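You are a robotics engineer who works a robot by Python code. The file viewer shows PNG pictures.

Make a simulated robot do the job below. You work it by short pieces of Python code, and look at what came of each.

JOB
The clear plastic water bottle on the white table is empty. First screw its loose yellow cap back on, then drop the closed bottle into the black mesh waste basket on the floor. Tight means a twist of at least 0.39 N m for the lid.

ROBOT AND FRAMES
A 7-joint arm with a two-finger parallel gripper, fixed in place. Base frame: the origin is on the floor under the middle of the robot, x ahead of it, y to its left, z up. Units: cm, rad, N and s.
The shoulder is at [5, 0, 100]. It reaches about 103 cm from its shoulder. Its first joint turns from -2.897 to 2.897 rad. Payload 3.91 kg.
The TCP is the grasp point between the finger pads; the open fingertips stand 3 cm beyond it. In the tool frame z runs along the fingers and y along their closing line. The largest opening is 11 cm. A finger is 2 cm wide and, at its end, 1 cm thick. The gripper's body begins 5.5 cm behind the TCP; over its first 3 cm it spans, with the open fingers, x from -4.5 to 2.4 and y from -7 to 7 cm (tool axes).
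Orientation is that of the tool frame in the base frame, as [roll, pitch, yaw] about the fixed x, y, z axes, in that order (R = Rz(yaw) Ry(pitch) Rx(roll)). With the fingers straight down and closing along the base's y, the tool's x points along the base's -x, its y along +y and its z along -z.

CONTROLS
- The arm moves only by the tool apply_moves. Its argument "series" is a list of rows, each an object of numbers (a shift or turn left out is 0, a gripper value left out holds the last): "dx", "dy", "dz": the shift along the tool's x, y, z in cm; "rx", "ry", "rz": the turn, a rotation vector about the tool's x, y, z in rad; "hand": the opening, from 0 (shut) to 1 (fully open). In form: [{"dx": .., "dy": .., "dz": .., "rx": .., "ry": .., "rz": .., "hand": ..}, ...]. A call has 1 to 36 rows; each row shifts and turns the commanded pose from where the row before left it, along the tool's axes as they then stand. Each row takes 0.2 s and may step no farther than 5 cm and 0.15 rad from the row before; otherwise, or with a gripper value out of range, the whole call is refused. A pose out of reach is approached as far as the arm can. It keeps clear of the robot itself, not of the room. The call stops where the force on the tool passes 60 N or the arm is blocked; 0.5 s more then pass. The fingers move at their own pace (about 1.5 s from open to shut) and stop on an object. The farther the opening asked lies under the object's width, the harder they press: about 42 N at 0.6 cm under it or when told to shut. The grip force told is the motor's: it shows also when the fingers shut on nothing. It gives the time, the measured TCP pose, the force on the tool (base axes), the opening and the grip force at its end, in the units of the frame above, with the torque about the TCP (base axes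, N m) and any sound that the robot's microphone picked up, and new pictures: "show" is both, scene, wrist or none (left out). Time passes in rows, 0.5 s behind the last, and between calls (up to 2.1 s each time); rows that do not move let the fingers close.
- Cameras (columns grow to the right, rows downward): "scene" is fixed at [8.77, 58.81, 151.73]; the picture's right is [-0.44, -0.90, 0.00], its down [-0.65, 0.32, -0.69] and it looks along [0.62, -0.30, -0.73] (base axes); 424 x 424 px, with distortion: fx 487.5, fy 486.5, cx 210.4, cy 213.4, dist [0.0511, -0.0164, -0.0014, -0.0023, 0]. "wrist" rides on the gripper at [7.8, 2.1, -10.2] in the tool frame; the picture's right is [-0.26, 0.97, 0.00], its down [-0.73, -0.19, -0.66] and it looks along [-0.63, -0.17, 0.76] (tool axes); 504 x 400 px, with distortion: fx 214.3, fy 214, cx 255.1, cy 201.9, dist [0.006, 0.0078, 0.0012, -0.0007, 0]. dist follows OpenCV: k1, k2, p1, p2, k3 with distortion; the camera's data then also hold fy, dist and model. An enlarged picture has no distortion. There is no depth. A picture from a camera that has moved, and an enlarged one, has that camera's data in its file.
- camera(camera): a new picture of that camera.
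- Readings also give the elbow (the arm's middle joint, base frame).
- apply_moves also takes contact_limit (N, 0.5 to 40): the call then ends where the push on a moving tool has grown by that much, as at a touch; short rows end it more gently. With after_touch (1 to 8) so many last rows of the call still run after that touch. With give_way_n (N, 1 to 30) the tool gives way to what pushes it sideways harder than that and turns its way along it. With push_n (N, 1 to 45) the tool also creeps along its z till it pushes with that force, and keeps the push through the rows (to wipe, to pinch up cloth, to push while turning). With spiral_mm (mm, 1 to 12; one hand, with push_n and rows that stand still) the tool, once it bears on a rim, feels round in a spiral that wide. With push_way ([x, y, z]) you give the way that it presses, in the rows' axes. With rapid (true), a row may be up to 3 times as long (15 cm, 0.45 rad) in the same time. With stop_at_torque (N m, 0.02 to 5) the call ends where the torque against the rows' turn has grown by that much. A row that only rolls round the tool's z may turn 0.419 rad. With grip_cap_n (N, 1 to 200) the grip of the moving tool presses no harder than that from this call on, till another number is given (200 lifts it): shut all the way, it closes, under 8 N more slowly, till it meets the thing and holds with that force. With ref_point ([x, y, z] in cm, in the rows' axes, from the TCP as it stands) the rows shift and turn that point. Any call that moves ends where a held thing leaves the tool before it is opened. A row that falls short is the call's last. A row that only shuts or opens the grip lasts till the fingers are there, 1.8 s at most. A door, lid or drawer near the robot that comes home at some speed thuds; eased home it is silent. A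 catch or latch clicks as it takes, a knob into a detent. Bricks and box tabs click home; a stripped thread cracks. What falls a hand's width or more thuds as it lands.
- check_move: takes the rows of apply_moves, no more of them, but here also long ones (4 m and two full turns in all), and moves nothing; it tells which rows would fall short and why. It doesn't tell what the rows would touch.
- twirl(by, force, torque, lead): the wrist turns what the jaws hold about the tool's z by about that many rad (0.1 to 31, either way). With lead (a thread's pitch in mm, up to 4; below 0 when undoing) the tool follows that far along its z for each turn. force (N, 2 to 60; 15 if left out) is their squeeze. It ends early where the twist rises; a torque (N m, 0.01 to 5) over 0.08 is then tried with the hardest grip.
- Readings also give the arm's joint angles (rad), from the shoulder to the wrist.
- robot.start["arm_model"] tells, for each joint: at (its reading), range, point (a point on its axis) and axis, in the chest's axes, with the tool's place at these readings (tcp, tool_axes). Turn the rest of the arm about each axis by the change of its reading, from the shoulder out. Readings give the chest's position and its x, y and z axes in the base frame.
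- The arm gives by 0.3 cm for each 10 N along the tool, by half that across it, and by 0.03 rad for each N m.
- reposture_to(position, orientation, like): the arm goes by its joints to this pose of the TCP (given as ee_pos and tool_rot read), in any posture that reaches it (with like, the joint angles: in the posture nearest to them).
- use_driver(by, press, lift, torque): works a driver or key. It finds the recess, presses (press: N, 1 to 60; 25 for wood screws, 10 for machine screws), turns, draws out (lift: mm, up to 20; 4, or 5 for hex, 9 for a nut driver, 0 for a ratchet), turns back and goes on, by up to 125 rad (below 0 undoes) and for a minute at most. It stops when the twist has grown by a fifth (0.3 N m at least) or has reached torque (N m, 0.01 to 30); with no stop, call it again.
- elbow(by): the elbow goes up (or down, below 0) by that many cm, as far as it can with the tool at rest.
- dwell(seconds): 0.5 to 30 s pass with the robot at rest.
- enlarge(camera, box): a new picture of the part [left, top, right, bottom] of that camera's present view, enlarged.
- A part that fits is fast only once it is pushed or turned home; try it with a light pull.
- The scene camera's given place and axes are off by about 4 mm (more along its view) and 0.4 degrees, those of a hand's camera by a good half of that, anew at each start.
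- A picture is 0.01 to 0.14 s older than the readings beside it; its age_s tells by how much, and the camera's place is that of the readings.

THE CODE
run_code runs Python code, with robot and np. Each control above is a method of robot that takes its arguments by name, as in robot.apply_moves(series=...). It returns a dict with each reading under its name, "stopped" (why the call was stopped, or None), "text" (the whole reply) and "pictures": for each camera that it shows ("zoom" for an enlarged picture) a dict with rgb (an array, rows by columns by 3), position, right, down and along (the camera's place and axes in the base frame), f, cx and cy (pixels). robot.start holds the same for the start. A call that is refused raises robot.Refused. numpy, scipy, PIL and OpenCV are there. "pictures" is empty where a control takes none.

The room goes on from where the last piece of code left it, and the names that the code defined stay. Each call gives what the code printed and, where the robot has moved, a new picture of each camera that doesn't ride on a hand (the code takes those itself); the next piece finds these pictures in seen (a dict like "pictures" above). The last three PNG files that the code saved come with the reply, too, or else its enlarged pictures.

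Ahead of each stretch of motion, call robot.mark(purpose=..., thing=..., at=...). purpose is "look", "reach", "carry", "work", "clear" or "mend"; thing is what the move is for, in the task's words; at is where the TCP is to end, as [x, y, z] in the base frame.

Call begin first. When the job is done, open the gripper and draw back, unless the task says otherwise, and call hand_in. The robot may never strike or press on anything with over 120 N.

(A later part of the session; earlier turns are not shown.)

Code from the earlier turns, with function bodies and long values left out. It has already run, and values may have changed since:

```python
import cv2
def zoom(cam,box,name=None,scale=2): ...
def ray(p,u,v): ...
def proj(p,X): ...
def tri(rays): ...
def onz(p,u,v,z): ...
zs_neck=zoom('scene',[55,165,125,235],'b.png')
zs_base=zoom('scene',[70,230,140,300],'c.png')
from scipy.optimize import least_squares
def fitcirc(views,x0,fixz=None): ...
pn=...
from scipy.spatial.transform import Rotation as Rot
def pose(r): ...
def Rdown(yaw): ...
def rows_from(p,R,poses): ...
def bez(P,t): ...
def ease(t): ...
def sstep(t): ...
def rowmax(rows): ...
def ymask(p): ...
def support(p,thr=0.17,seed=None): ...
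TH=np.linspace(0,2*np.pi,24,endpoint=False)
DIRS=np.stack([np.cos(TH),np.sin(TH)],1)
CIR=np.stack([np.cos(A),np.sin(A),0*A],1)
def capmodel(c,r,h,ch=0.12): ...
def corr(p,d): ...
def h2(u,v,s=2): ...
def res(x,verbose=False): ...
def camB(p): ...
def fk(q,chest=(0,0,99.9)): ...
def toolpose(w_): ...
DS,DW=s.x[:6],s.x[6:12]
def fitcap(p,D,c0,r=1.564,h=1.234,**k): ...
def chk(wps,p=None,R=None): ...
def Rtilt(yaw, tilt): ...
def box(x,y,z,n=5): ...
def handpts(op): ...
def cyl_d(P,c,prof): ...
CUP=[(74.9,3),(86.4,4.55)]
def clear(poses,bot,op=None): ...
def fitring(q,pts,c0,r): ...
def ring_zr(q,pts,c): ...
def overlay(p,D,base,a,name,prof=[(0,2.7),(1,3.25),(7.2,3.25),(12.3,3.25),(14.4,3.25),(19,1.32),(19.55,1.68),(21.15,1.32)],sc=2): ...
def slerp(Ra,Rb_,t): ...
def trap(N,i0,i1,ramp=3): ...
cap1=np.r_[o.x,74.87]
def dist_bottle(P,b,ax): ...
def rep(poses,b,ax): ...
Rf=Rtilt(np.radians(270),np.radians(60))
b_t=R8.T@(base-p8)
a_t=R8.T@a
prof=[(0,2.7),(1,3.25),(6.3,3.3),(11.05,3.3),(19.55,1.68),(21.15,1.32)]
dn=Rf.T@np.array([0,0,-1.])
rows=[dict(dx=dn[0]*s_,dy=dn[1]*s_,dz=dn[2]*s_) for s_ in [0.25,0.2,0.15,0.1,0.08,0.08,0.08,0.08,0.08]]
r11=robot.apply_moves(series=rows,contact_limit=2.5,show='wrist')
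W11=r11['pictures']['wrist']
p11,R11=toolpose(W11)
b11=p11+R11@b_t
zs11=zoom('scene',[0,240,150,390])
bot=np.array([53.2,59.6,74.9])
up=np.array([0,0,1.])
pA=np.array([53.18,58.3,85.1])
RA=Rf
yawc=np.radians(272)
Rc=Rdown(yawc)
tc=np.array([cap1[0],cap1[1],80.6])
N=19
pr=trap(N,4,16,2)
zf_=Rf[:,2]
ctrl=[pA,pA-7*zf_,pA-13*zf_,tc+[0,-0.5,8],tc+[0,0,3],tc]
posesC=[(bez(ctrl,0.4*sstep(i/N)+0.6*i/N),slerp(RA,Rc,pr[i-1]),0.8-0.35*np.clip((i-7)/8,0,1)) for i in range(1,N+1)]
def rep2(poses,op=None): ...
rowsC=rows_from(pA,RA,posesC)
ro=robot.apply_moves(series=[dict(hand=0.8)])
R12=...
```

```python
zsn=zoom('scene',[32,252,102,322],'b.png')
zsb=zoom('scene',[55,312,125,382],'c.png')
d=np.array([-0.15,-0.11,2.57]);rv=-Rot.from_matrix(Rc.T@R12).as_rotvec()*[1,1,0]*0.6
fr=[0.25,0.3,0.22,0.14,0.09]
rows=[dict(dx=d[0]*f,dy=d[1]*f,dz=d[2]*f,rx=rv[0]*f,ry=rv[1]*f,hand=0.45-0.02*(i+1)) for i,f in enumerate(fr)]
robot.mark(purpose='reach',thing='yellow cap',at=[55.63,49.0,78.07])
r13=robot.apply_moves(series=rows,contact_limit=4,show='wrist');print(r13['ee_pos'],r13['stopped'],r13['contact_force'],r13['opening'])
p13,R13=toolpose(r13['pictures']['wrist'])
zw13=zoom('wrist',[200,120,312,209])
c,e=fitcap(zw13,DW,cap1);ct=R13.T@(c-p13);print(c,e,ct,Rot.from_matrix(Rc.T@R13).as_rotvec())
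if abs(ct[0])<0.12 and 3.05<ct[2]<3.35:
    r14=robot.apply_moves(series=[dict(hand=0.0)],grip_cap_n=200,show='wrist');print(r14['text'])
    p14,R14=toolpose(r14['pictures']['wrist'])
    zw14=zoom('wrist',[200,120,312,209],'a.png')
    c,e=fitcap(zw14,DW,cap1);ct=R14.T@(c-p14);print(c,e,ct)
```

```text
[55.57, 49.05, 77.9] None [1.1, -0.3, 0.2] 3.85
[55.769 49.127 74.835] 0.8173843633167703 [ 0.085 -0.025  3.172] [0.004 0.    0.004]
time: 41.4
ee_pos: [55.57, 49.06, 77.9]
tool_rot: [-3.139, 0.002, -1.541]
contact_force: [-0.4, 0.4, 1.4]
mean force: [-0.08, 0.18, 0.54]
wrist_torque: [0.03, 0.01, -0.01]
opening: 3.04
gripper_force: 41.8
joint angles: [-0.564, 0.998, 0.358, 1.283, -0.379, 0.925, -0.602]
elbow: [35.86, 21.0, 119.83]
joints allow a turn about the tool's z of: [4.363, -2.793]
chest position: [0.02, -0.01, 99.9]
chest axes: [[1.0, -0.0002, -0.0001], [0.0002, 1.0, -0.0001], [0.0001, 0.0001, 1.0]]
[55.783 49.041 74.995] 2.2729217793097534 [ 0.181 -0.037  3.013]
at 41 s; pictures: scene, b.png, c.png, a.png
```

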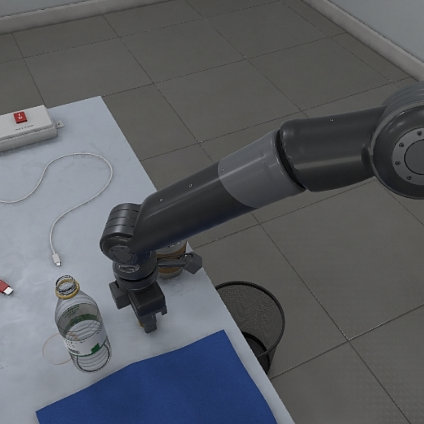

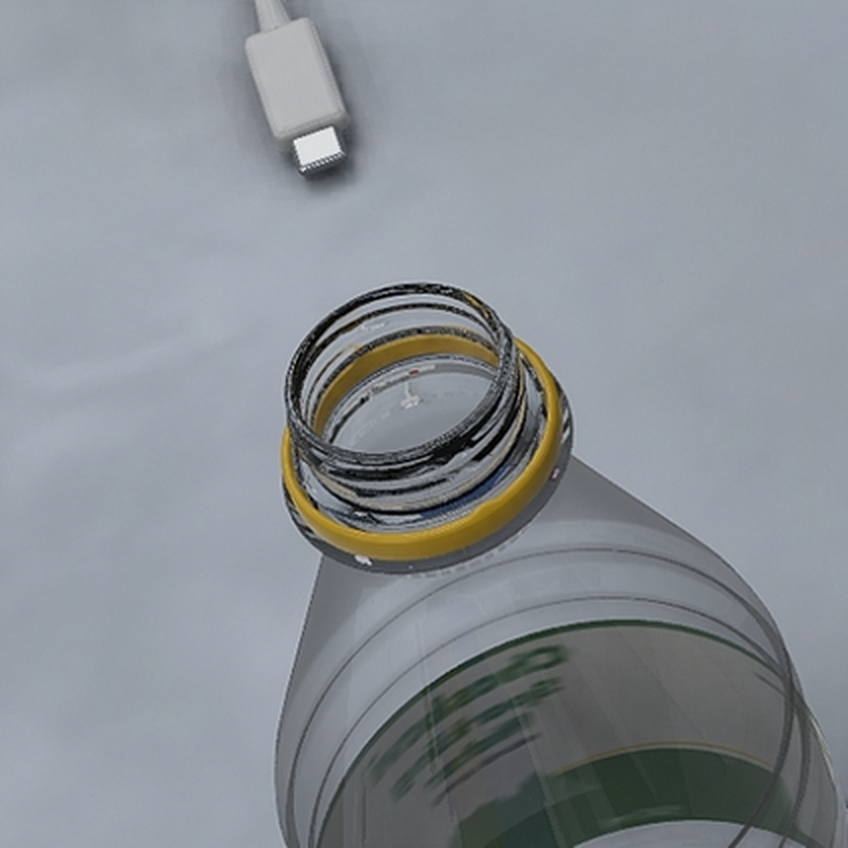

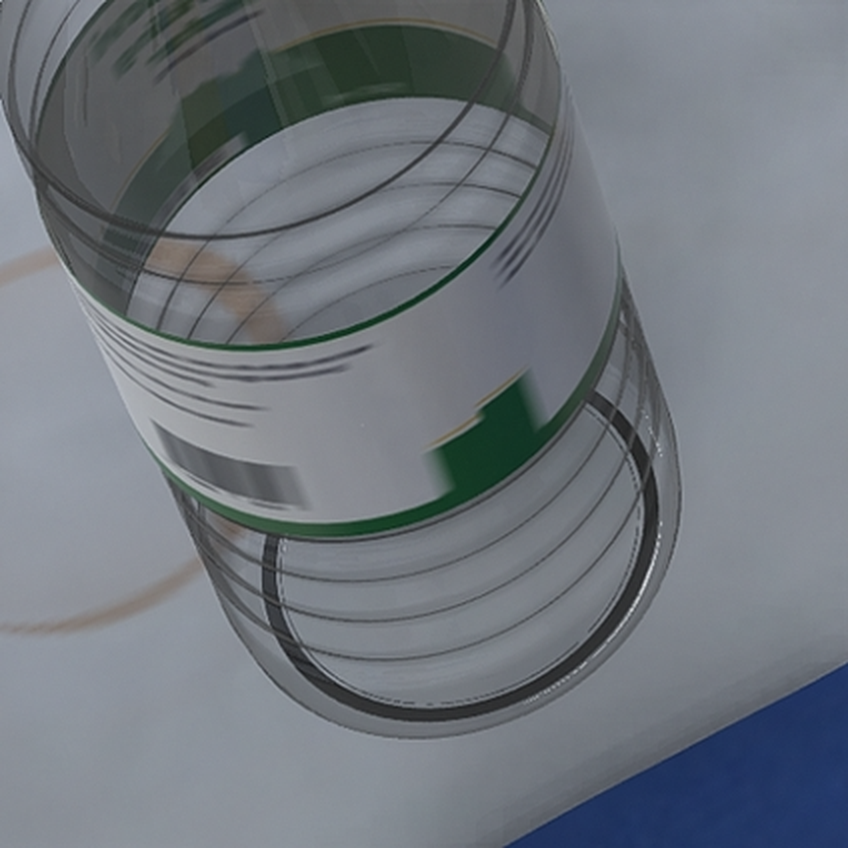

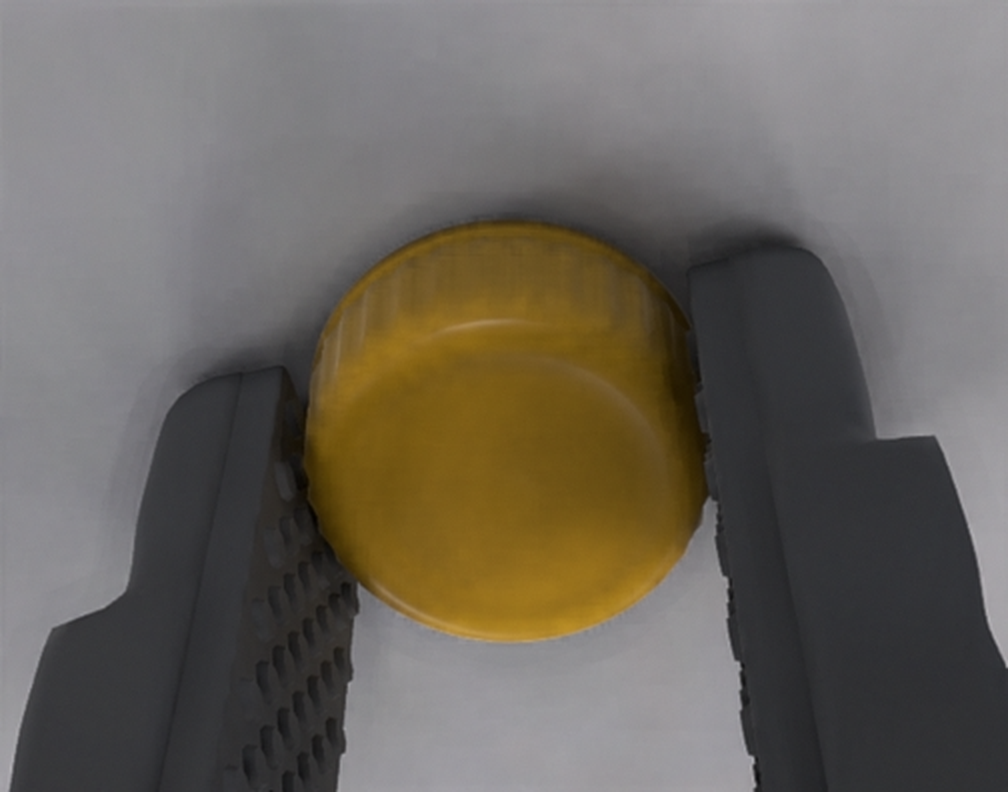

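```python
qn=corr(zsn,DS);qb=corr(zsb,DS)
top=[(285,395),(297,350),(335,308),(390,285),(440,283),(485,300),(512,335),(517,370),(500,412),(460,448),(400,467),(345,465),(305,442)]
for z in (96.0,96.1): print('neck',z,fitcirc([(qn,[h2(*p) for p in top])],[53,59,96,1.3],z))
bs=[(268,570),(285,650),(340,700),(420,716),(510,698),(590,648),(642,570),(652,500),(630,440),(595,400)]
print('base',fitcirc([(qb,[h2(*p) for p in bs])],[53,59,75,2.7],74.95))
print('old base',fitcirc([(corr(zs_base,DS),[h2(*p) for p in [(305,540),(320,475),(316,588),(362,634),(440,651),(518,639),(595,590),(636,505),(619,443),(577,405)]])],[68,52,75,2.7],74.95))
print('old neck',fitcirc([(corr(zs_neck,DS),pn)],[68,52,96,1.3],96.05))
print(p13,p14)
pA=np.array([55.63,49.08,77.97]);RA=Rc
tgt=np.array([53.2,59.65,102.4]);yaw_w=np.radians(405)
N=23;pr=trap(N,2,22,2)
ctrl=[pA,pA+[0,0,14],pA+[0,-1,29],tgt+[0.8,-4,3],tgt+[0,0,1.5],tgt]
posesD=[(bez(ctrl,0.6*sstep(i/N)+0.4*i/N),Rdown(yawc+(yaw_w-yawc)*pr[i-1]),None) for i in range(1,N+1)]
rep2(posesD,3.1);print(np.array([q_ for q_,_,_ in posesD]).round(1).T)
rowsD=rows_from(pA,RA,posesD);print(rowmax(rowsD))
ext=[(tgt-[0,0,4.3],Rdown(yaw_w-np.radians(k)),None) for k in (0,100,200,300,330,345)]
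print(robot.check_move(series=rows_from(pA,RA,posesD+ext))['text'])
```

```text
neck 96.0 (array([53.249, 59.593, 96.   ,  1.305]), np.float64(0.018307606853914166))
neck 96.1 (array([53.17 , 59.592, 96.   ,  1.303]), np.float64(0.01827461348246571))
base (array([53.11 , 59.593, 74.575,  2.65 ]), np.float64(0.029463277155817192))
old base (array([68.693, 51.829, 73.671,  2.643]), np.float64(0.016865308312607914))
old neck (array([68.842, 51.821, 96.   ,  1.328]), np.float64(0.021686855205327808))
[55.728 49.211 78.007] [55.728 49.221 78.007]
[[ 2.8  2.8  3.1  4.   4.6  4.7  5.3  6.2  5.4  4.8  4.5  4.5  4.7  5.   5.1  5.   4.8  4.5  4.2  3.9  3.7  3.5  3.4]
 [ 2.3  2.3  3.6  5.1  5.4  6.3  8.2 10.3 12.4 14.1 15.4 16.5 17.3 18.  18.5 18.8 19.1 19.3 19.5 19.4 19.3 19.2 19.1]
 [ 0.3  2.2  4.5  7.   9.7 12.4 15.1 17.6 19.7 21.5 23.  24.  24.6 25.  25.2 25.2 25.1 25.  24.8 24.6 24.4 24.3 24.1]
 [ 1.5  3.4  5.7  8.2 10.9 13.6 16.3 18.8 20.9 22.7 24.2 25.2 25.8 26.1 26.2 26.1 25.9 25.7 25.4 25.1 24.9 24.7 24.5]]
[[ 55.6  55.6  55.6  55.6  55.6  55.5  55.4  55.3  55.2  55.   54.8  54.5  54.3  54.1  53.9  53.7  53.5  53.4  53.3  53.3  53.2  53.2  53.2]
 [ 49.1  49.1  49.1  49.1  49.1  49.3  49.6  50.   50.6  51.4  52.3  53.3  54.4  55.4  56.4  57.3  58.1  58.7  59.1  59.4  59.6  59.6  59.6]
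 [ 79.4  81.3  83.6  86.1  88.8  91.5  94.2  96.7  98.8 100.6 102.1 103.1 103.7 104.  104.1 104.  103.8 103.6 103.3 103.  102.8 102.6 102.4]]
(np.float64(2.752299394005179), np.float64(0.12896043917513733))
every row is in reach
at 41 s; pictures: scene
```

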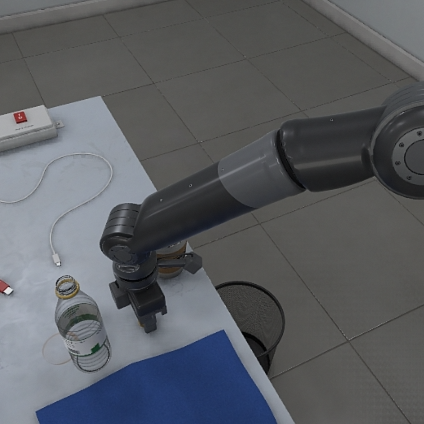

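```python
robot.mark(purpose='carry',thing='yellow cap',at=[53.2,59.6,98.6])
r15=robot.apply_moves(series=rowsD,show='wrist');print(r15['text'])
p15,R15=toolpose(r15['pictures']['wrist']);Rw=Rdown(yaw_w);print(p15,Rot.from_matrix(Rw.T@R15).as_rotvec())
zw15=zoom('wrist',[200,105,312,194],'a.png')
zs15=zoom('scene',[28,240,98,310],'b.png')
```

```text
time: 46.3
ee_pos: [53.34, 59.61, 102.33]
tool_rot: [3.141, -0.002, 0.781]
contact_force: [-0.1, -0.1, -0.8]
wrist_torque: [0.0, -0.03, 0.0]
opening: 3.04
gripper_force: 42.5
joint angles: [-0.651, 1.035, 0.784, 0.672, -0.653, 1.59, -2.817]
elbow: [33.21, 25.05, 118.99]
joints allow a turn about the tool's z of: [6.109, -0.175]
chest position: [0.02, -0.01, 99.9]
chest axes: [[1.0, -0.0002, -0.0001], [0.0002, 1.0, -0.0001], [0.0001, 0.0001, 1.0]]
[ 53.225  59.663 102.32 ] [0.001 0.002 0.006]
at 46 s; pictures: scene, a.png, b.png
```

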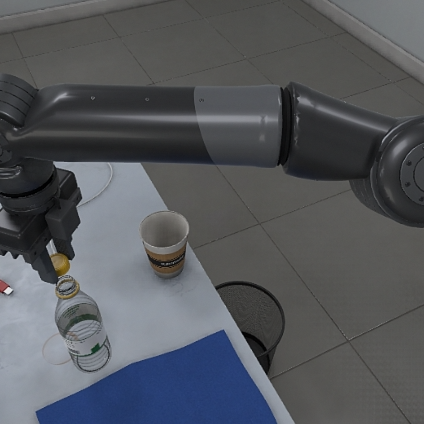

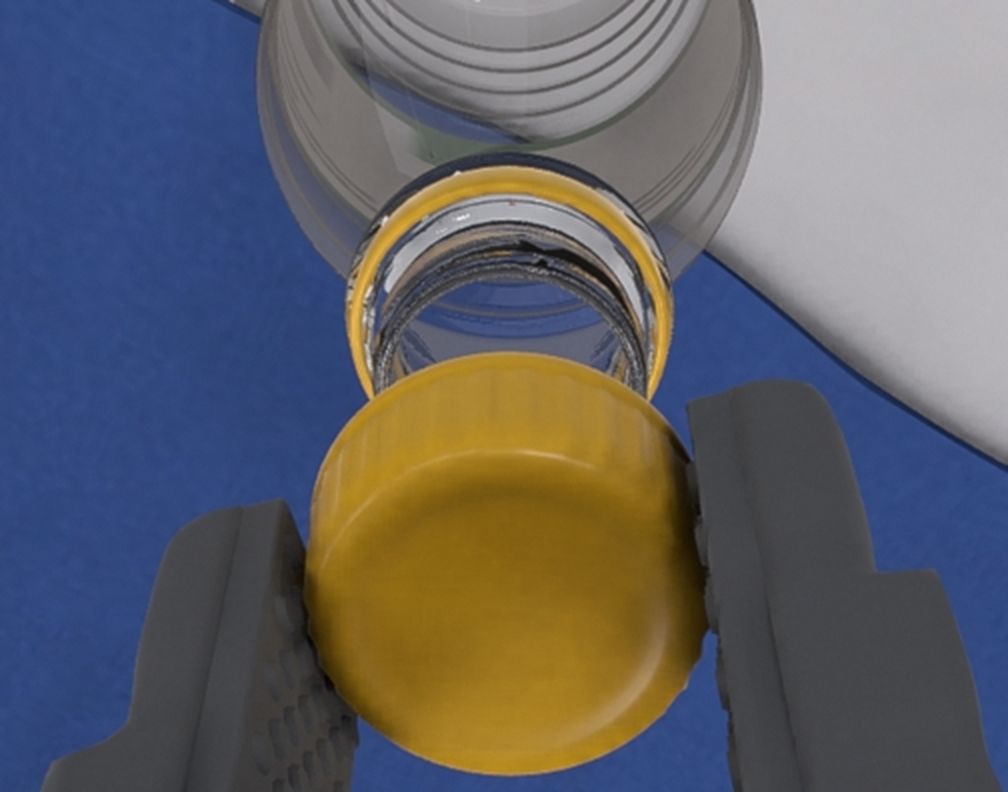

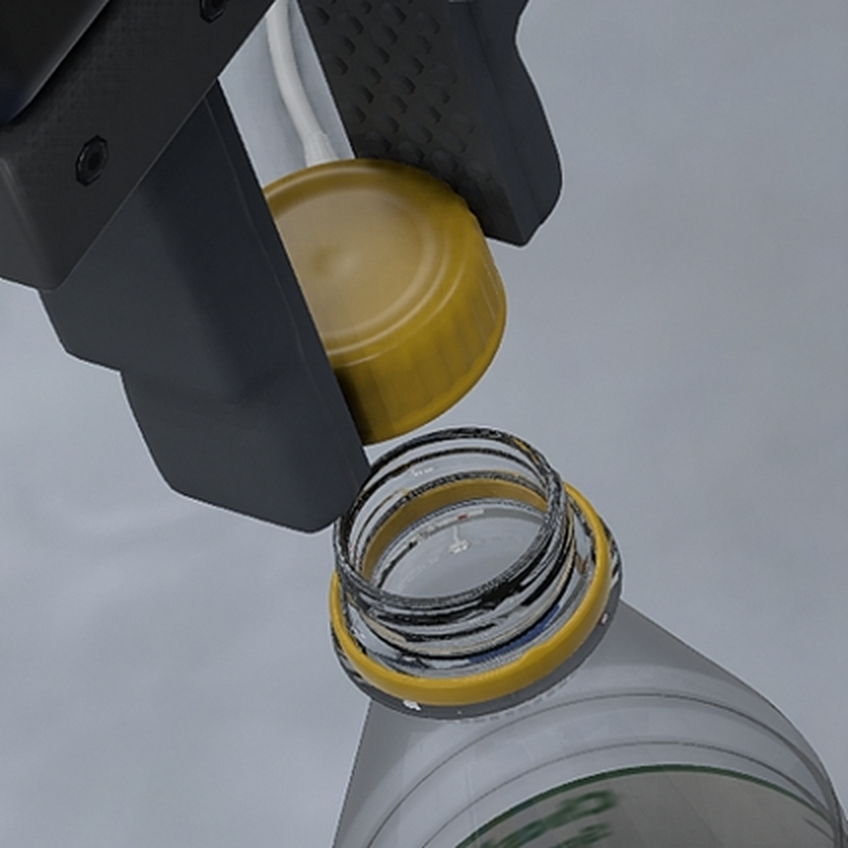

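```python
def supp_region(p,region,thr):
    m=(cv2.resize(ymask(p),None,fx=4,fy=4,interpolation=cv2.INTER_CUBIC)>thr)
    ys,xs=np.nonzero(m);P=(np.stack([xs,ys],1)+.5)/4-.5
    P=P[region(P[:,0]*2+.5,P[:,1]*2+.5)];return (P@DIRS.T).max(0)
deg=np.degrees(TH).round()
def sel(*rs): return np.array([any(a_<=d_<=b_ for a_,b_ in rs) for d_ in deg])
obs=[('w','ring',zw15,supp_region(zw15,lambda x,y:(y<345)&(x>330)&(x<690)&(y>150),0.17),sel((180,360),(0,0))),
     ('w','cap',zw15,supp_region(zw15,lambda x,y:(y>345)&(np.hypot((x-508)/1.0,(y-563)/1.03)<211),0.17),sel((60,120),(225,315))),
     ('s','ring',zs15,supp_region(zs15,lambda x,y:(y>470)&(y<720)&(x>320)&(x<630),0.17),sel((0,195),(330,360))),
     ('s','cap',zs15,supp_region(zs15,lambda x,y:(y<447)&(y>150)&(x<510)&(x>255)&(np.hypot(x-372,y-302)<152),0.17),sel((0,90),(255,270),(330,360)))]
qw=corr(zw15,DW);qs=corr(zs15,DS)
def ringmodel(c,r,h): return np.vstack([c+CIR*r,c+CIR*r+[0,0,h]])
def f(x,v=False):
    C=x[0:3];Nn=x[3:6];rr,hh=x[6:8];sh=x[8:10];out=[(R15.T@(C-p15)-[0.085,-0.03,3.17])/[.05,.05,.08],[(hh-0.3)/0.1],sh/10]
    for cam,what,p,sp,m in obs:
        q=qw if cam=='w' else qs
        M=capmodel(C,1.564,1.234) if what=='cap' else ringmodel(Nn,rr,hh)
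        uv=proj(q,M)+(sh if cam=='s' else 0)
        e=((uv@DIRS.T).max(0)-sp)[m];out.append(e/0.8)
        if v: print(cam,what,e.round(1))
    return np.concatenate([np.ravel(o) for o in out])
o=least_squares(f,np.r_[53.2,59.6,99.15,53.2,59.6,94.6,1.56,0.3,0,0],loss='soft_l1');f(o.x,True)
print(o.x);C=o.x[:3];Nn=o.x[3:6];print('ring-cap',Nn-C,'in tool',R15.T@(Nn-C),'cap in tool',R15.T@(C-p15))
# neck top relative to ring, from the scene view
q=dict(qs);q['cx']=qs['cx']+o.x[8];q['cy']=qs['cy']+o.x[9]
top15=[(u+48.5,v+145) for u,v in top]
print('neck top z,r',ring_zr(q,top15,Nn[:2]))
```

```text
w ring [-1.1  0.8 -0.4  0.  -0.1  0.6  0.2 -0.2  0.1  0.5 -0.2  0.3 -1.5]
w cap [ 0.6 -0.3 -0.4 -0.4  0.5 -1.1 -1.8 -0.2  0.2  0.6 -0.5  0.6]
s ring [ 2.2  1.3 -0.9  0.1 -0.2 -0.3 -0.2 -0.   0.6 -0.6 -0.4 -0.5  0.3  0.   0.5 -0.2]
s cap [ 0.1 -0.1 -0.3 -0.2 -0.5 -0.3  2.1 -0.1 -1.3 -1.5 -0.2]
[53.307 59.741 99.194 52.961 59.577 94.621  1.592  0.216 -5.198 -9.449]
ring-cap [-0.346 -0.164 -4.573] in tool [-0.368 -0.124  4.573] cap in tool [0.108 0.004 3.125]
neck top z,r [95.964  1.3  ]
at 46 s; pictures: none, as the robot has not moved
```

```python
d=np.array([-0.35,-0.12,2.7]);fr=[0.2,0.3,0.25,0.15,0.1]
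rows=[dict(dx=d[0]*f_,dy=d[1]*f_,dz=d[2]*f_) for f_ in fr]
robot.mark(purpose='carry',thing='yellow cap',at=[52.9,59.5,98.6])
r16=robot.apply_moves(series=rows,show='wrist');print(r16['text'])
p16,R16=toolpose(r16['pictures']['wrist']);print(p16,Rot.from_matrix(Rw.T@R16).as_rotvec())
zw16=zoom('wrist',[200,105,312,194],'a.png')
zs16=zoom('scene',[28,240,98,310],'b.png')
```

```text
time: 47.7
ee_pos: [52.76, 59.65, 99.77]
tool_rot: [3.139, -0.002, 0.781]
contact_force: [-0.4, 0.4, -0.3]
wrist_torque: [-0.01, -0.01, 0.06]
opening: 3.04
gripper_force: 42.4
joint angles: [-0.623, 1.028, 0.78, 0.771, -0.649, 1.515, -2.786]
elbow: [33.7, 24.16, 119.52]
joints allow a turn about the tool's z of: [6.109, -0.175]
chest position: [0.02, -0.01, 99.9]
chest axes: [[1.0, -0.0002, -0.0001], [0.0002, 1.0, -0.0001], [0.0001, 0.0001, 1.0]]
[52.814 59.624 99.704] [0.001 0.001 0.005]
at 48 s; pictures: scene, a.png, b.png
```

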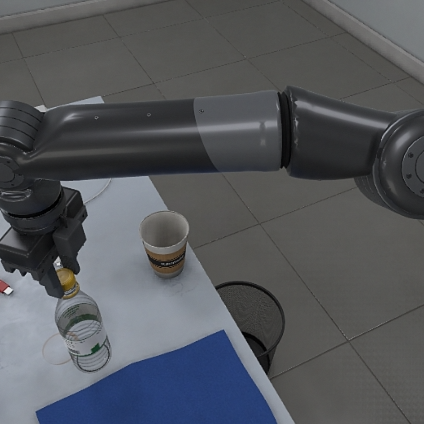

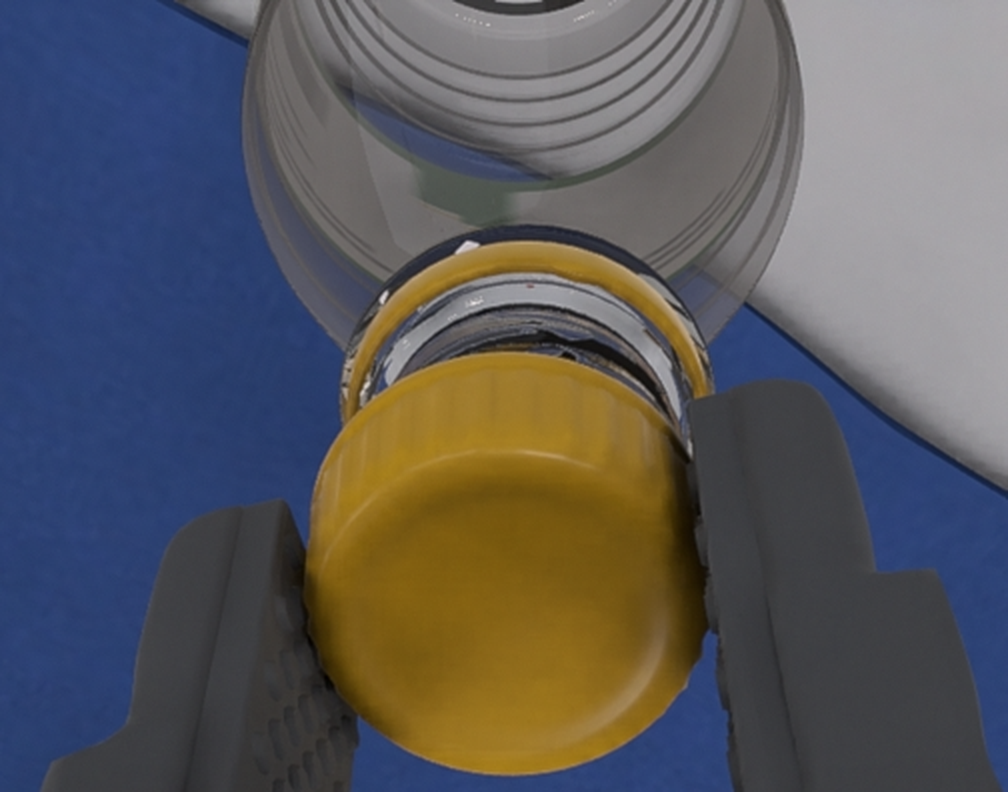

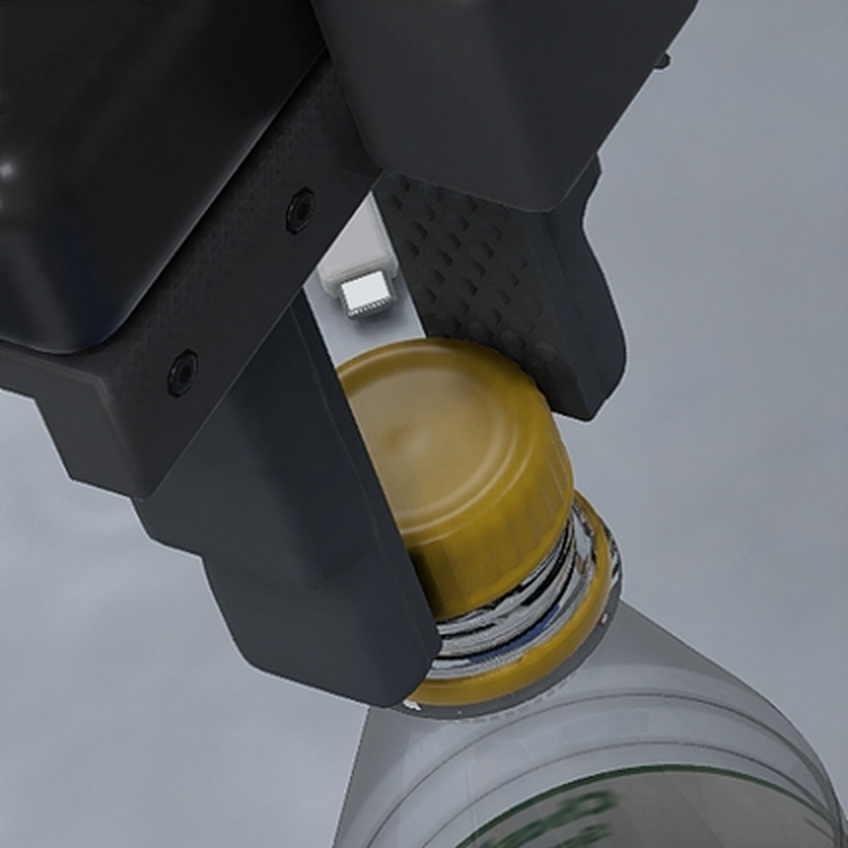

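```python
ring_s=obs[2];cap_w=obs[1];o15=o
obs=[('w','ring',zw16,supp_region(zw16,lambda x,y:(y<392)&(x>335)&(x<715)&(y>230)&(np.hypot(x-526,(y-420))>150),0.17),sel((195,345))),
     cap_w,ring_s,
     ('s','cap',zs16,supp_region(zs16,lambda x,y:(y<618)&(y>330)&(x<576)&(x>330)&(np.hypot(x-438,y-478)<146),0.17),sel((15,90),(255,270),(330,345)))]
qw=corr(zw16,DW);qs=corr(zs16,DS);p15_,R15_=p15,R15;p15,R15=p16,R16
o=least_squares(f,np.r_[52.9,59.6,96.6,53.0,59.6,94.6,1.59,0.22,0,0],loss='soft_l1');f(o.x,True)
print(o.x);C=o.x[:3];Nn=o.x[3:6];print('ring-cap',Nn-C,'in tool',R16.T@(Nn-C),'cap in tool',R16.T@(C-p16))
p15,R15=p15_,R15_
```

```text
w ring [ 0.7  0.3 -0.3  0.3  0.  -0.1 -0.   0.1  0.3  0.  -1.4]
w cap [ 0.4 -0.4 -0.5 -0.4  0.6 -0.9 -1.7 -0.1  0.2  0.5 -0.7  0.5]
s ring [ 1.9  1.1 -0.9  0.1 -0.1 -0.2 -0.2  0.   0.6 -0.7 -0.6 -0.6  0.3  0.1  0.2 -0.6]
s cap [-0.4 -2.7 -4.5 -0.5 -0.   3.7 -1.5 -2.1 -0.4  1.6]
[52.892 59.706 96.577 53.025 59.632 94.79   1.582  0.247 -0.485 -3.62 ]
ring-cap [ 0.133 -0.073 -1.786] in tool [0.041 0.147 1.786] cap in tool [0.109 0.    3.127]
at 48 s; pictures: none, as the robot has not moved
```

```python
rows=[dict(dx=0.03,dy=0.12,dz=0.1),dict(dz=0.15)]+[dict(dz=0.13)]*11
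robot.mark(purpose='carry',thing='yellow cap',at=[52.9,59.55,98.6])
r17=robot.apply_moves(series=rows,contact_limit=3,show='wrist');print(r17['text'])
p17,R17=toolpose(r17['pictures']['wrist']);print(p17,p17-p16,Rot.from_matrix(Rw.T@R17).as_rotvec())
zw17=zoom('wrist',[200,105,312,194],'a.png')
zs17=zoom('scene',[28,240,98,310],'b.png')
zs17b=zoom('scene',[30,270,140,380],'c.png')
```

```text
time: 50.4
ee_pos: [53.06, 59.35, 98.63]
tool_rot: [3.141, -0.002, 0.781]
contact_force: [0.0, -1.0, 1.5]
wrist_torque: [-0.01, -0.02, 0.02]
opening: 3.04
gripper_force: 42.2
joint angles: [-0.614, 1.033, 0.777, 0.792, -0.649, 1.494, -2.782]
elbow: [34.05, 23.82, 119.04]
joints allow a turn about the tool's z of: [6.109, -0.175]
chest position: [0.02, -0.01, 99.9]
chest axes: [[1.0, -0.0002, -0.0001], [0.0002, 1.0, -0.0001], [0.0001, 0.0001, 1.0]]
stopped in row 11: the force on the tool changed by as much as was asked; the commanded pose now lies on the row's line, as far along as the tool got
[53.077 59.414 98.758] [ 0.263 -0.211 -0.946] [0.002 0.002 0.005]
at 50 s; pictures: scene, a.png, b.png, c.png
```

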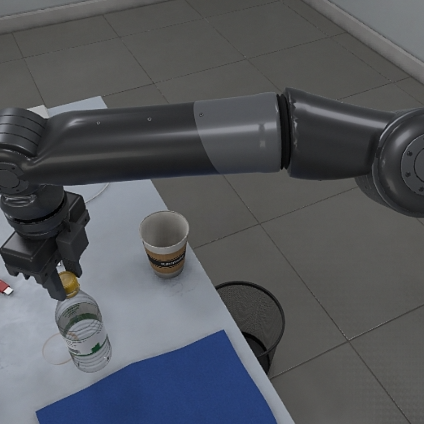

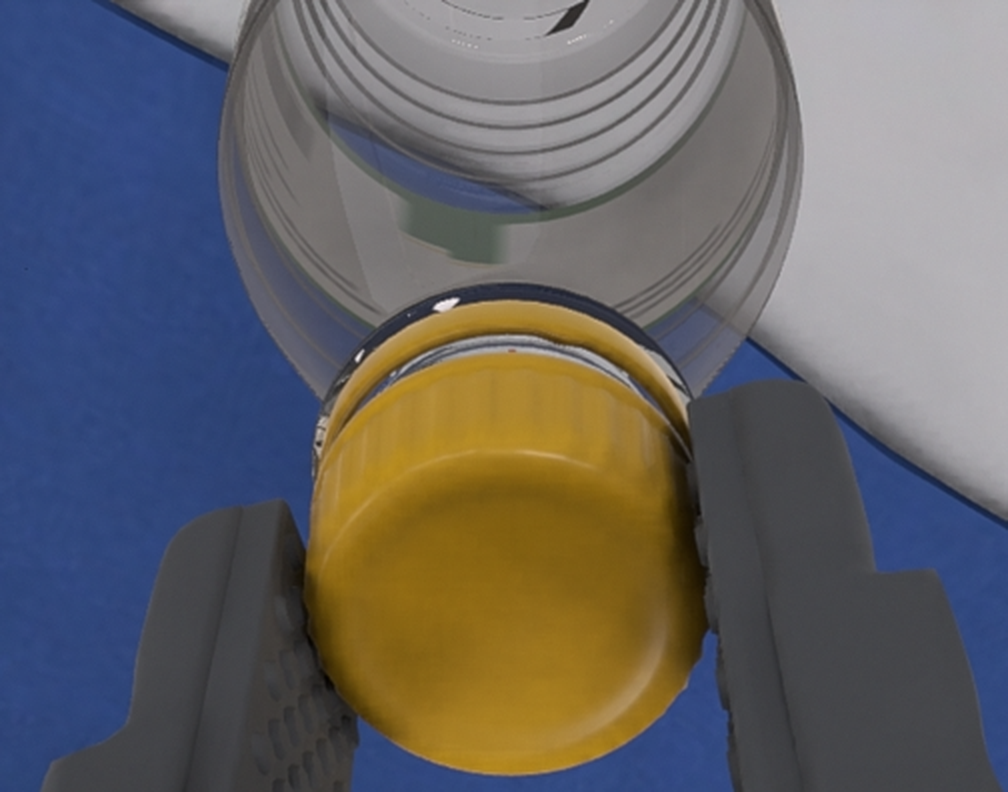

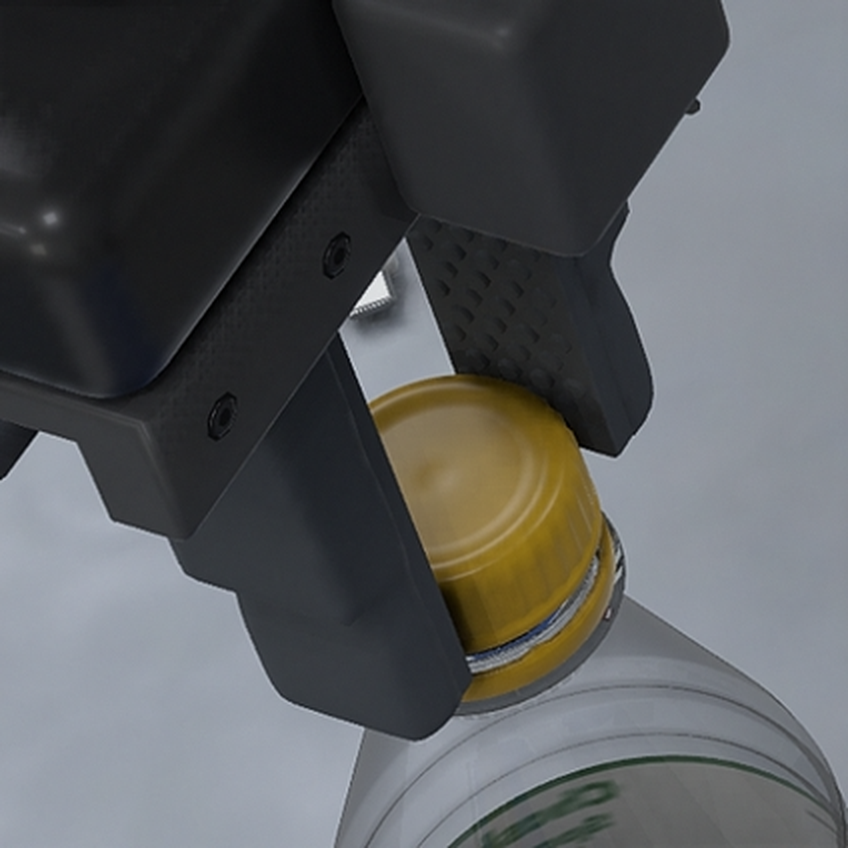

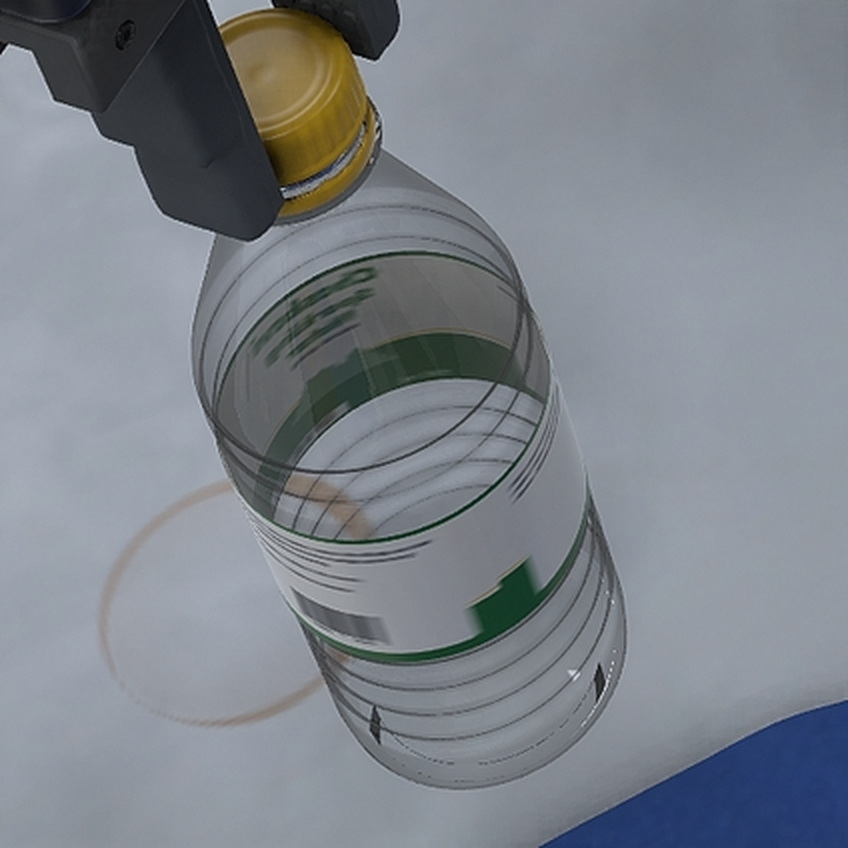

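```python
robot.mark(purpose='work',thing='yellow cap',at=[53.0,59.5,98.3])
rows=[dict(dx=0.02,dy=-0.08),dict(rz=0.06),dict(rz=0.11)]+[dict(rz=0.148)]*33
r18=robot.apply_moves(series=rows,push_n=15,stop_at_torque=0.12,ref_point=[0.09,0,3.1],show='wrist');print(r18['text'])
p18,R18=toolpose(r18['pictures']['wrist']);print(p18,p18-p17,'turned',r18['joint angles'][6]-r17['joint angles'][6])
zw18=zoom('wrist',[200,105,312,194],'a.png')
zs18=zoom('scene',[28,240,98,310],'b.png')
zs18b=zoom('scene',[30,270,140,380],'c.png')
```

```text
time: 58.1
ee_pos: [53.2, 59.44, 98.52]
tool_rot: [3.141, 0.002, 2.378]
contact_force: [0.7, -0.7, 2.3]
wrist_torque: [-0.01, -0.02, 0.02]
opening: 3.04
gripper_force: 42.1
joint angles: [-0.901, 0.942, -0.031, 0.791, 0.024, 1.407, 1.642]
elbow: [27.69, 28.41, 121.76]
joints allow a turn about the tool's z of: [1.571, -4.887]
chest position: [0.01, -0.01, 99.9]
chest axes: [[1.0, -0.0002, 0.0], [0.0002, 1.0, -0.0001], [0.0, 0.0001, 1.0]]
stopped in row 34: the torque grew by the amount asked; the commanded pose is now the measured one
[53.148 59.326 98.402] [ 0.071 -0.088 -0.356] turned 4.4239999999999995
at 58 s; pictures: scene, a.png, b.png, c.png
```

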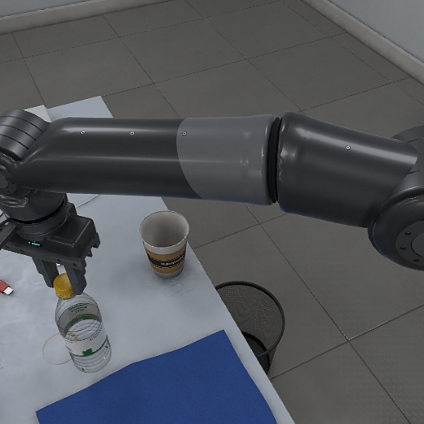

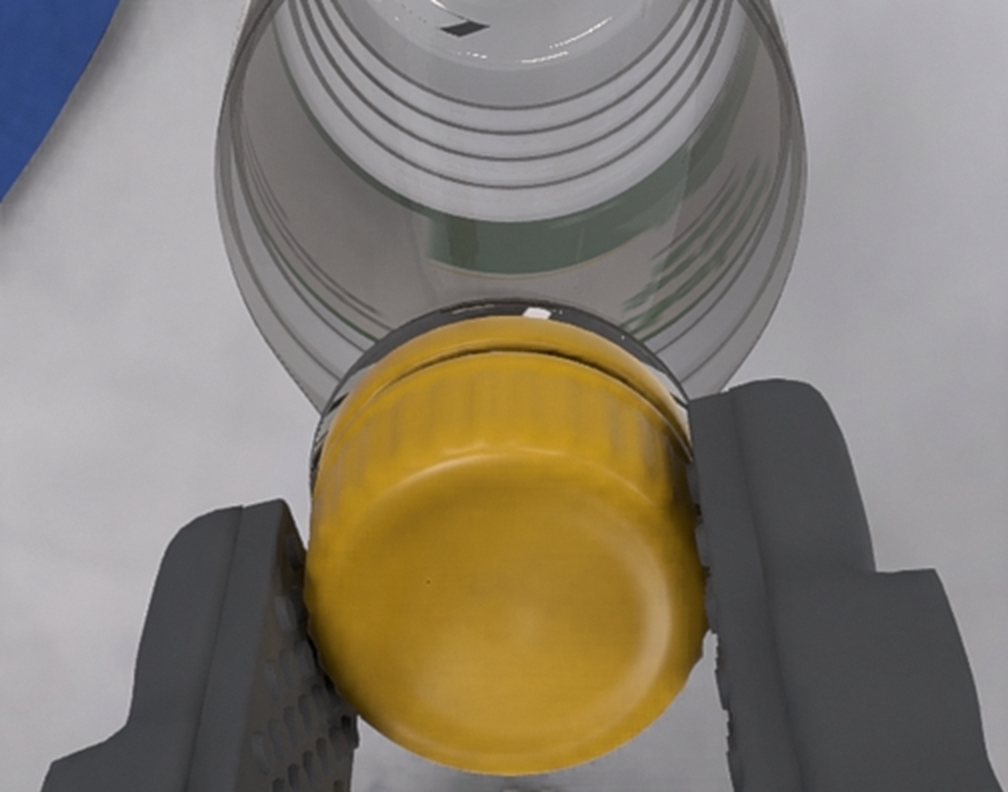

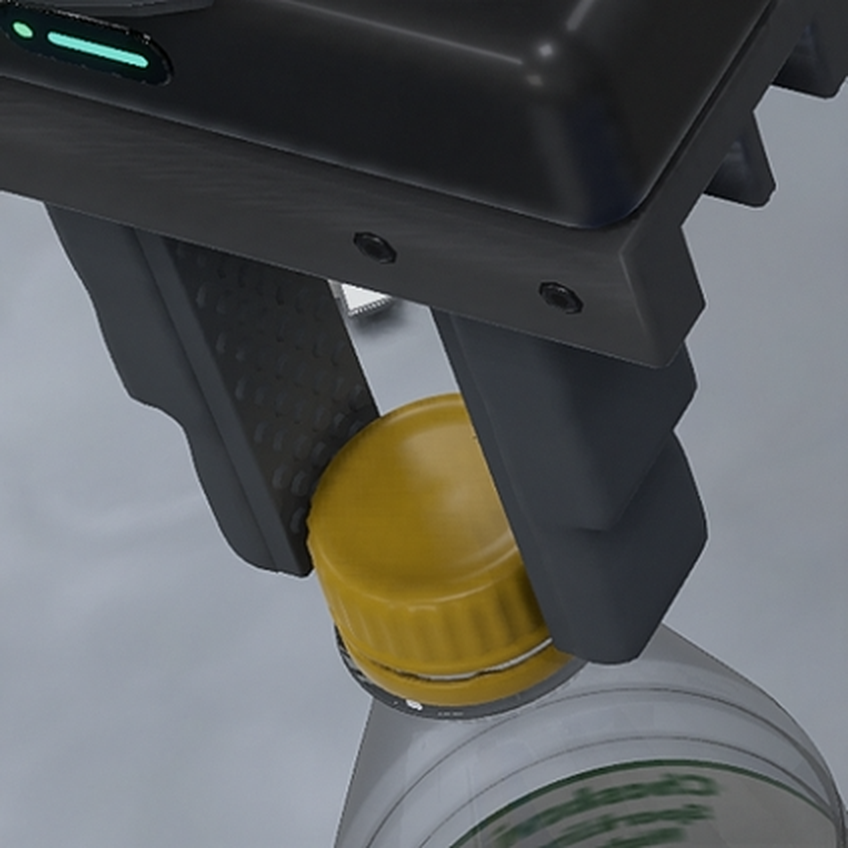

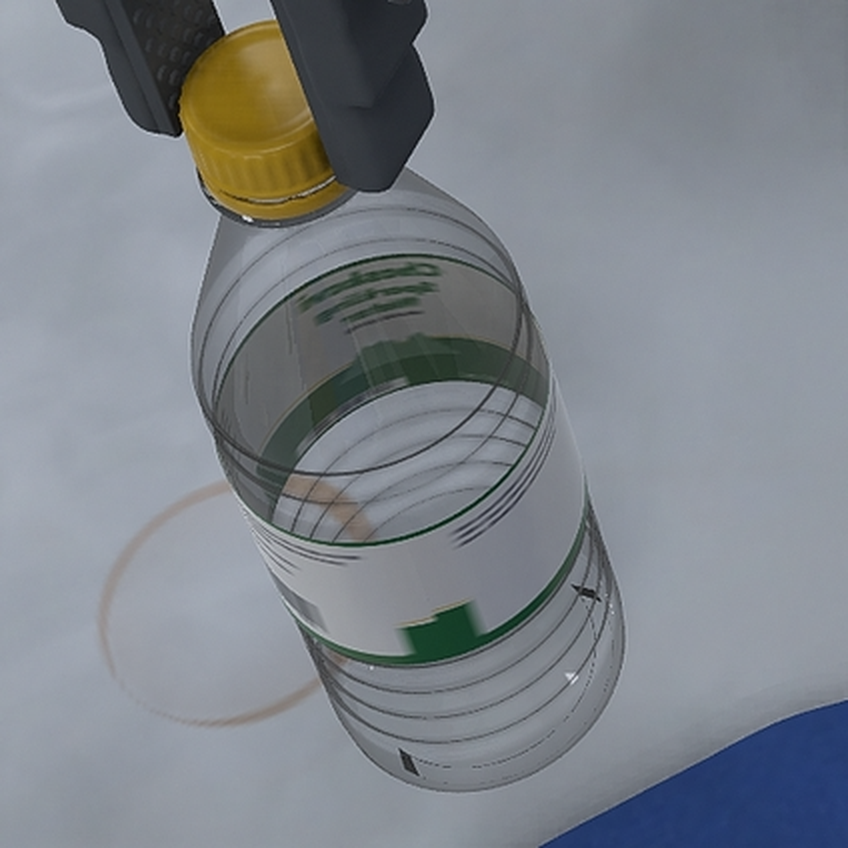

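```python
robot.mark(purpose='work',thing='yellow cap',at=[53.1,59.4,98.3])
rows=[dict(rz=0.0)]*4+[dict(rz=0.05)]*15
r19=robot.apply_moves(series=rows,push_n=42,stop_at_torque=0.46,ref_point=[0.09,0,3.1],show='wrist');print(r19['text'])
p19,R19=toolpose(r19['pictures']['wrist']);print(p19,p19-p18,'turned',r18['tool_rot'][2]-r19['tool_rot'][2])
zw19=zoom('wrist',[200,105,312,194],'a.png')
zs19=zoom('scene',[28,240,98,310],'b.png')
zs19b=zoom('scene',[30,270,140,380],'c.png')
```

```text
time: 63.5
ee_pos: [53.13, 59.37, 98.35]
tool_rot: [3.125, -0.012, 1.647]
contact_force: [0.2, -0.9, 42.7]
wrist_torque: [-0.13, 0.15, 0.33]
opening: 3.04
gripper_force: 41.8
joint angles: [-0.956, 0.934, -0.166, 0.819, 0.134, 1.379, 2.33]
elbow: [26.31, 29.29, 121.71]
joints allow a turn about the tool's z of: [0.698, -5.76]
chest position: [-0.25, -0.02, 100.03]
chest axes: [[1.0, -0.0002, 0.0008], [0.0002, 1.0, 0.0008], [-0.0008, -0.0008, 1.0]]
[53.114 59.498 98.315] [-0.035  0.173 -0.087] turned 0.7310000000000001
at 63 s; pictures: scene, a.png, b.png, c.png
```

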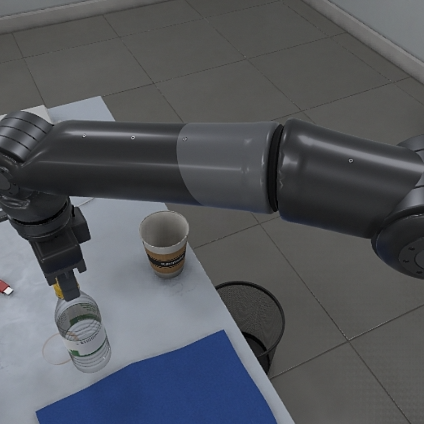

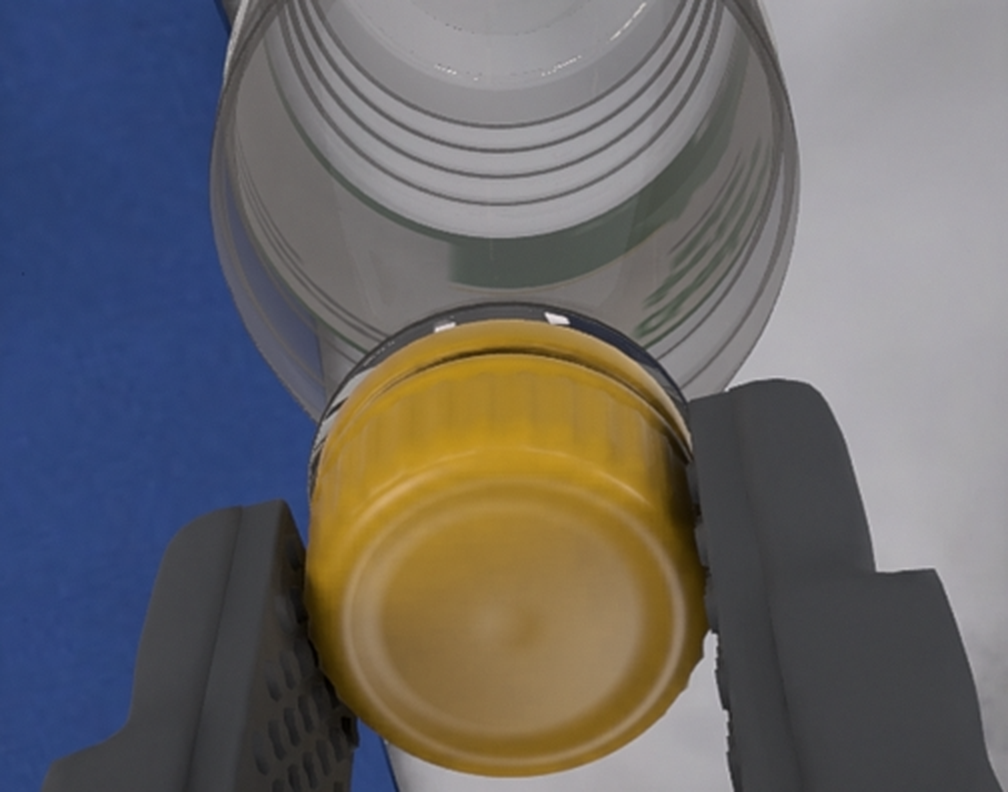

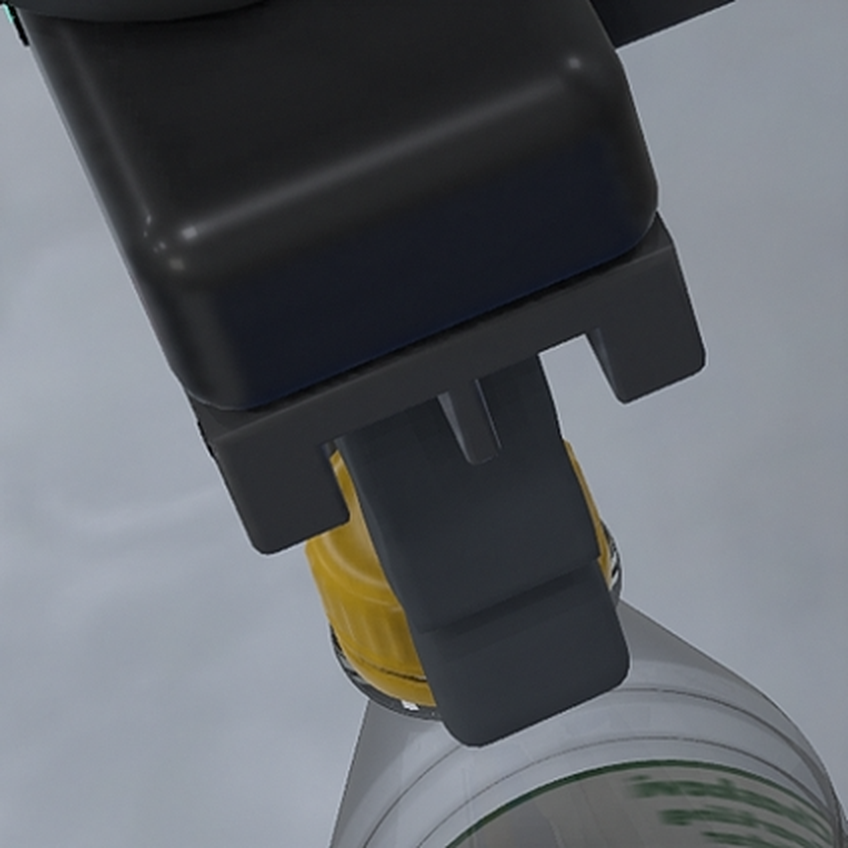

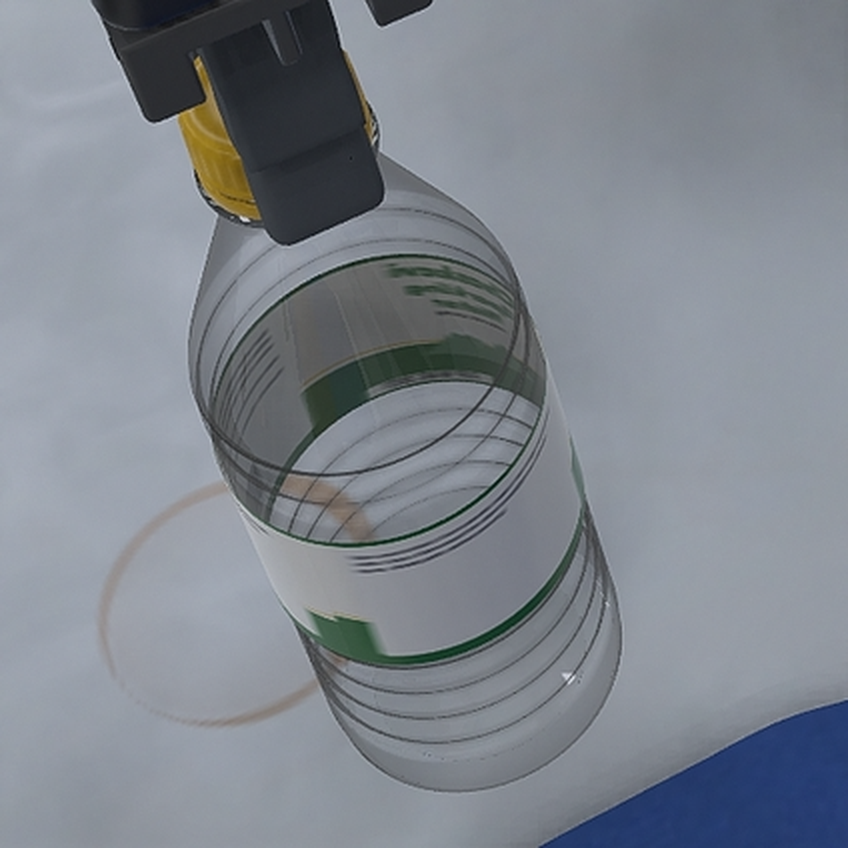

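```python
robot.mark(purpose='work',thing='yellow cap',at=[53.1,59.4,98.3])
r20=robot.apply_moves(series=[dict(dz=0.13),dict(dz=0.11),dict(dz=0.06)]);print(r20['ee_pos'],r20['contact_force'],r20['wrist_torque'],r20['stopped'])
F=r20['contact_force'][2];k=(F-42.4)/0.3;print('N per cm',k)
if r20['stopped'] is None and 46<F<57:
    add=float(np.clip((56-F)/max(k,28),0,0.25))
    rows=[dict(dz=add*0.6),dict(dz=add*0.4)]+[dict(rz=0.04)]*5
    r21=robot.apply_moves(series=rows,ref_point=[0.09,0,3.1],show='wrist');print(r21['text'])
    zw21=zoom('wrist',[200,105,312,194],'a.png')
    zs21b=zoom('scene',[30,270,140,380],'c.png')
```

```text
[53.13, 59.34, 98.35] [0.6, -0.3, 46.5] [-0.14, 0.15, 0.04] None
N per cm 13.666666666666671
time: 65.9
ee_pos: [53.0, 59.39, 98.24]
tool_rot: [3.127, -0.021, 1.442]
contact_force: [0.8, -0.7, 49.4]
wrist_torque: [0.07, 0.05, 0.27]
opening: 3.04
gripper_force: 41.8
joint angles: [-0.972, 0.932, -0.202, 0.829, 0.166, 1.368, 2.52]
elbow: [26.2, 29.34, 122.01]
joints allow a turn about the tool's z of: [0.524, -5.934]
chest position: [-0.25, -0.03, 100.03]
chest axes: [[1.0, -0.0002, 0.0009], [0.0002, 1.0, 0.001], [-0.0009, -0.001, 1.0]]
at 66 s; pictures: scene, a.png, c.png
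```

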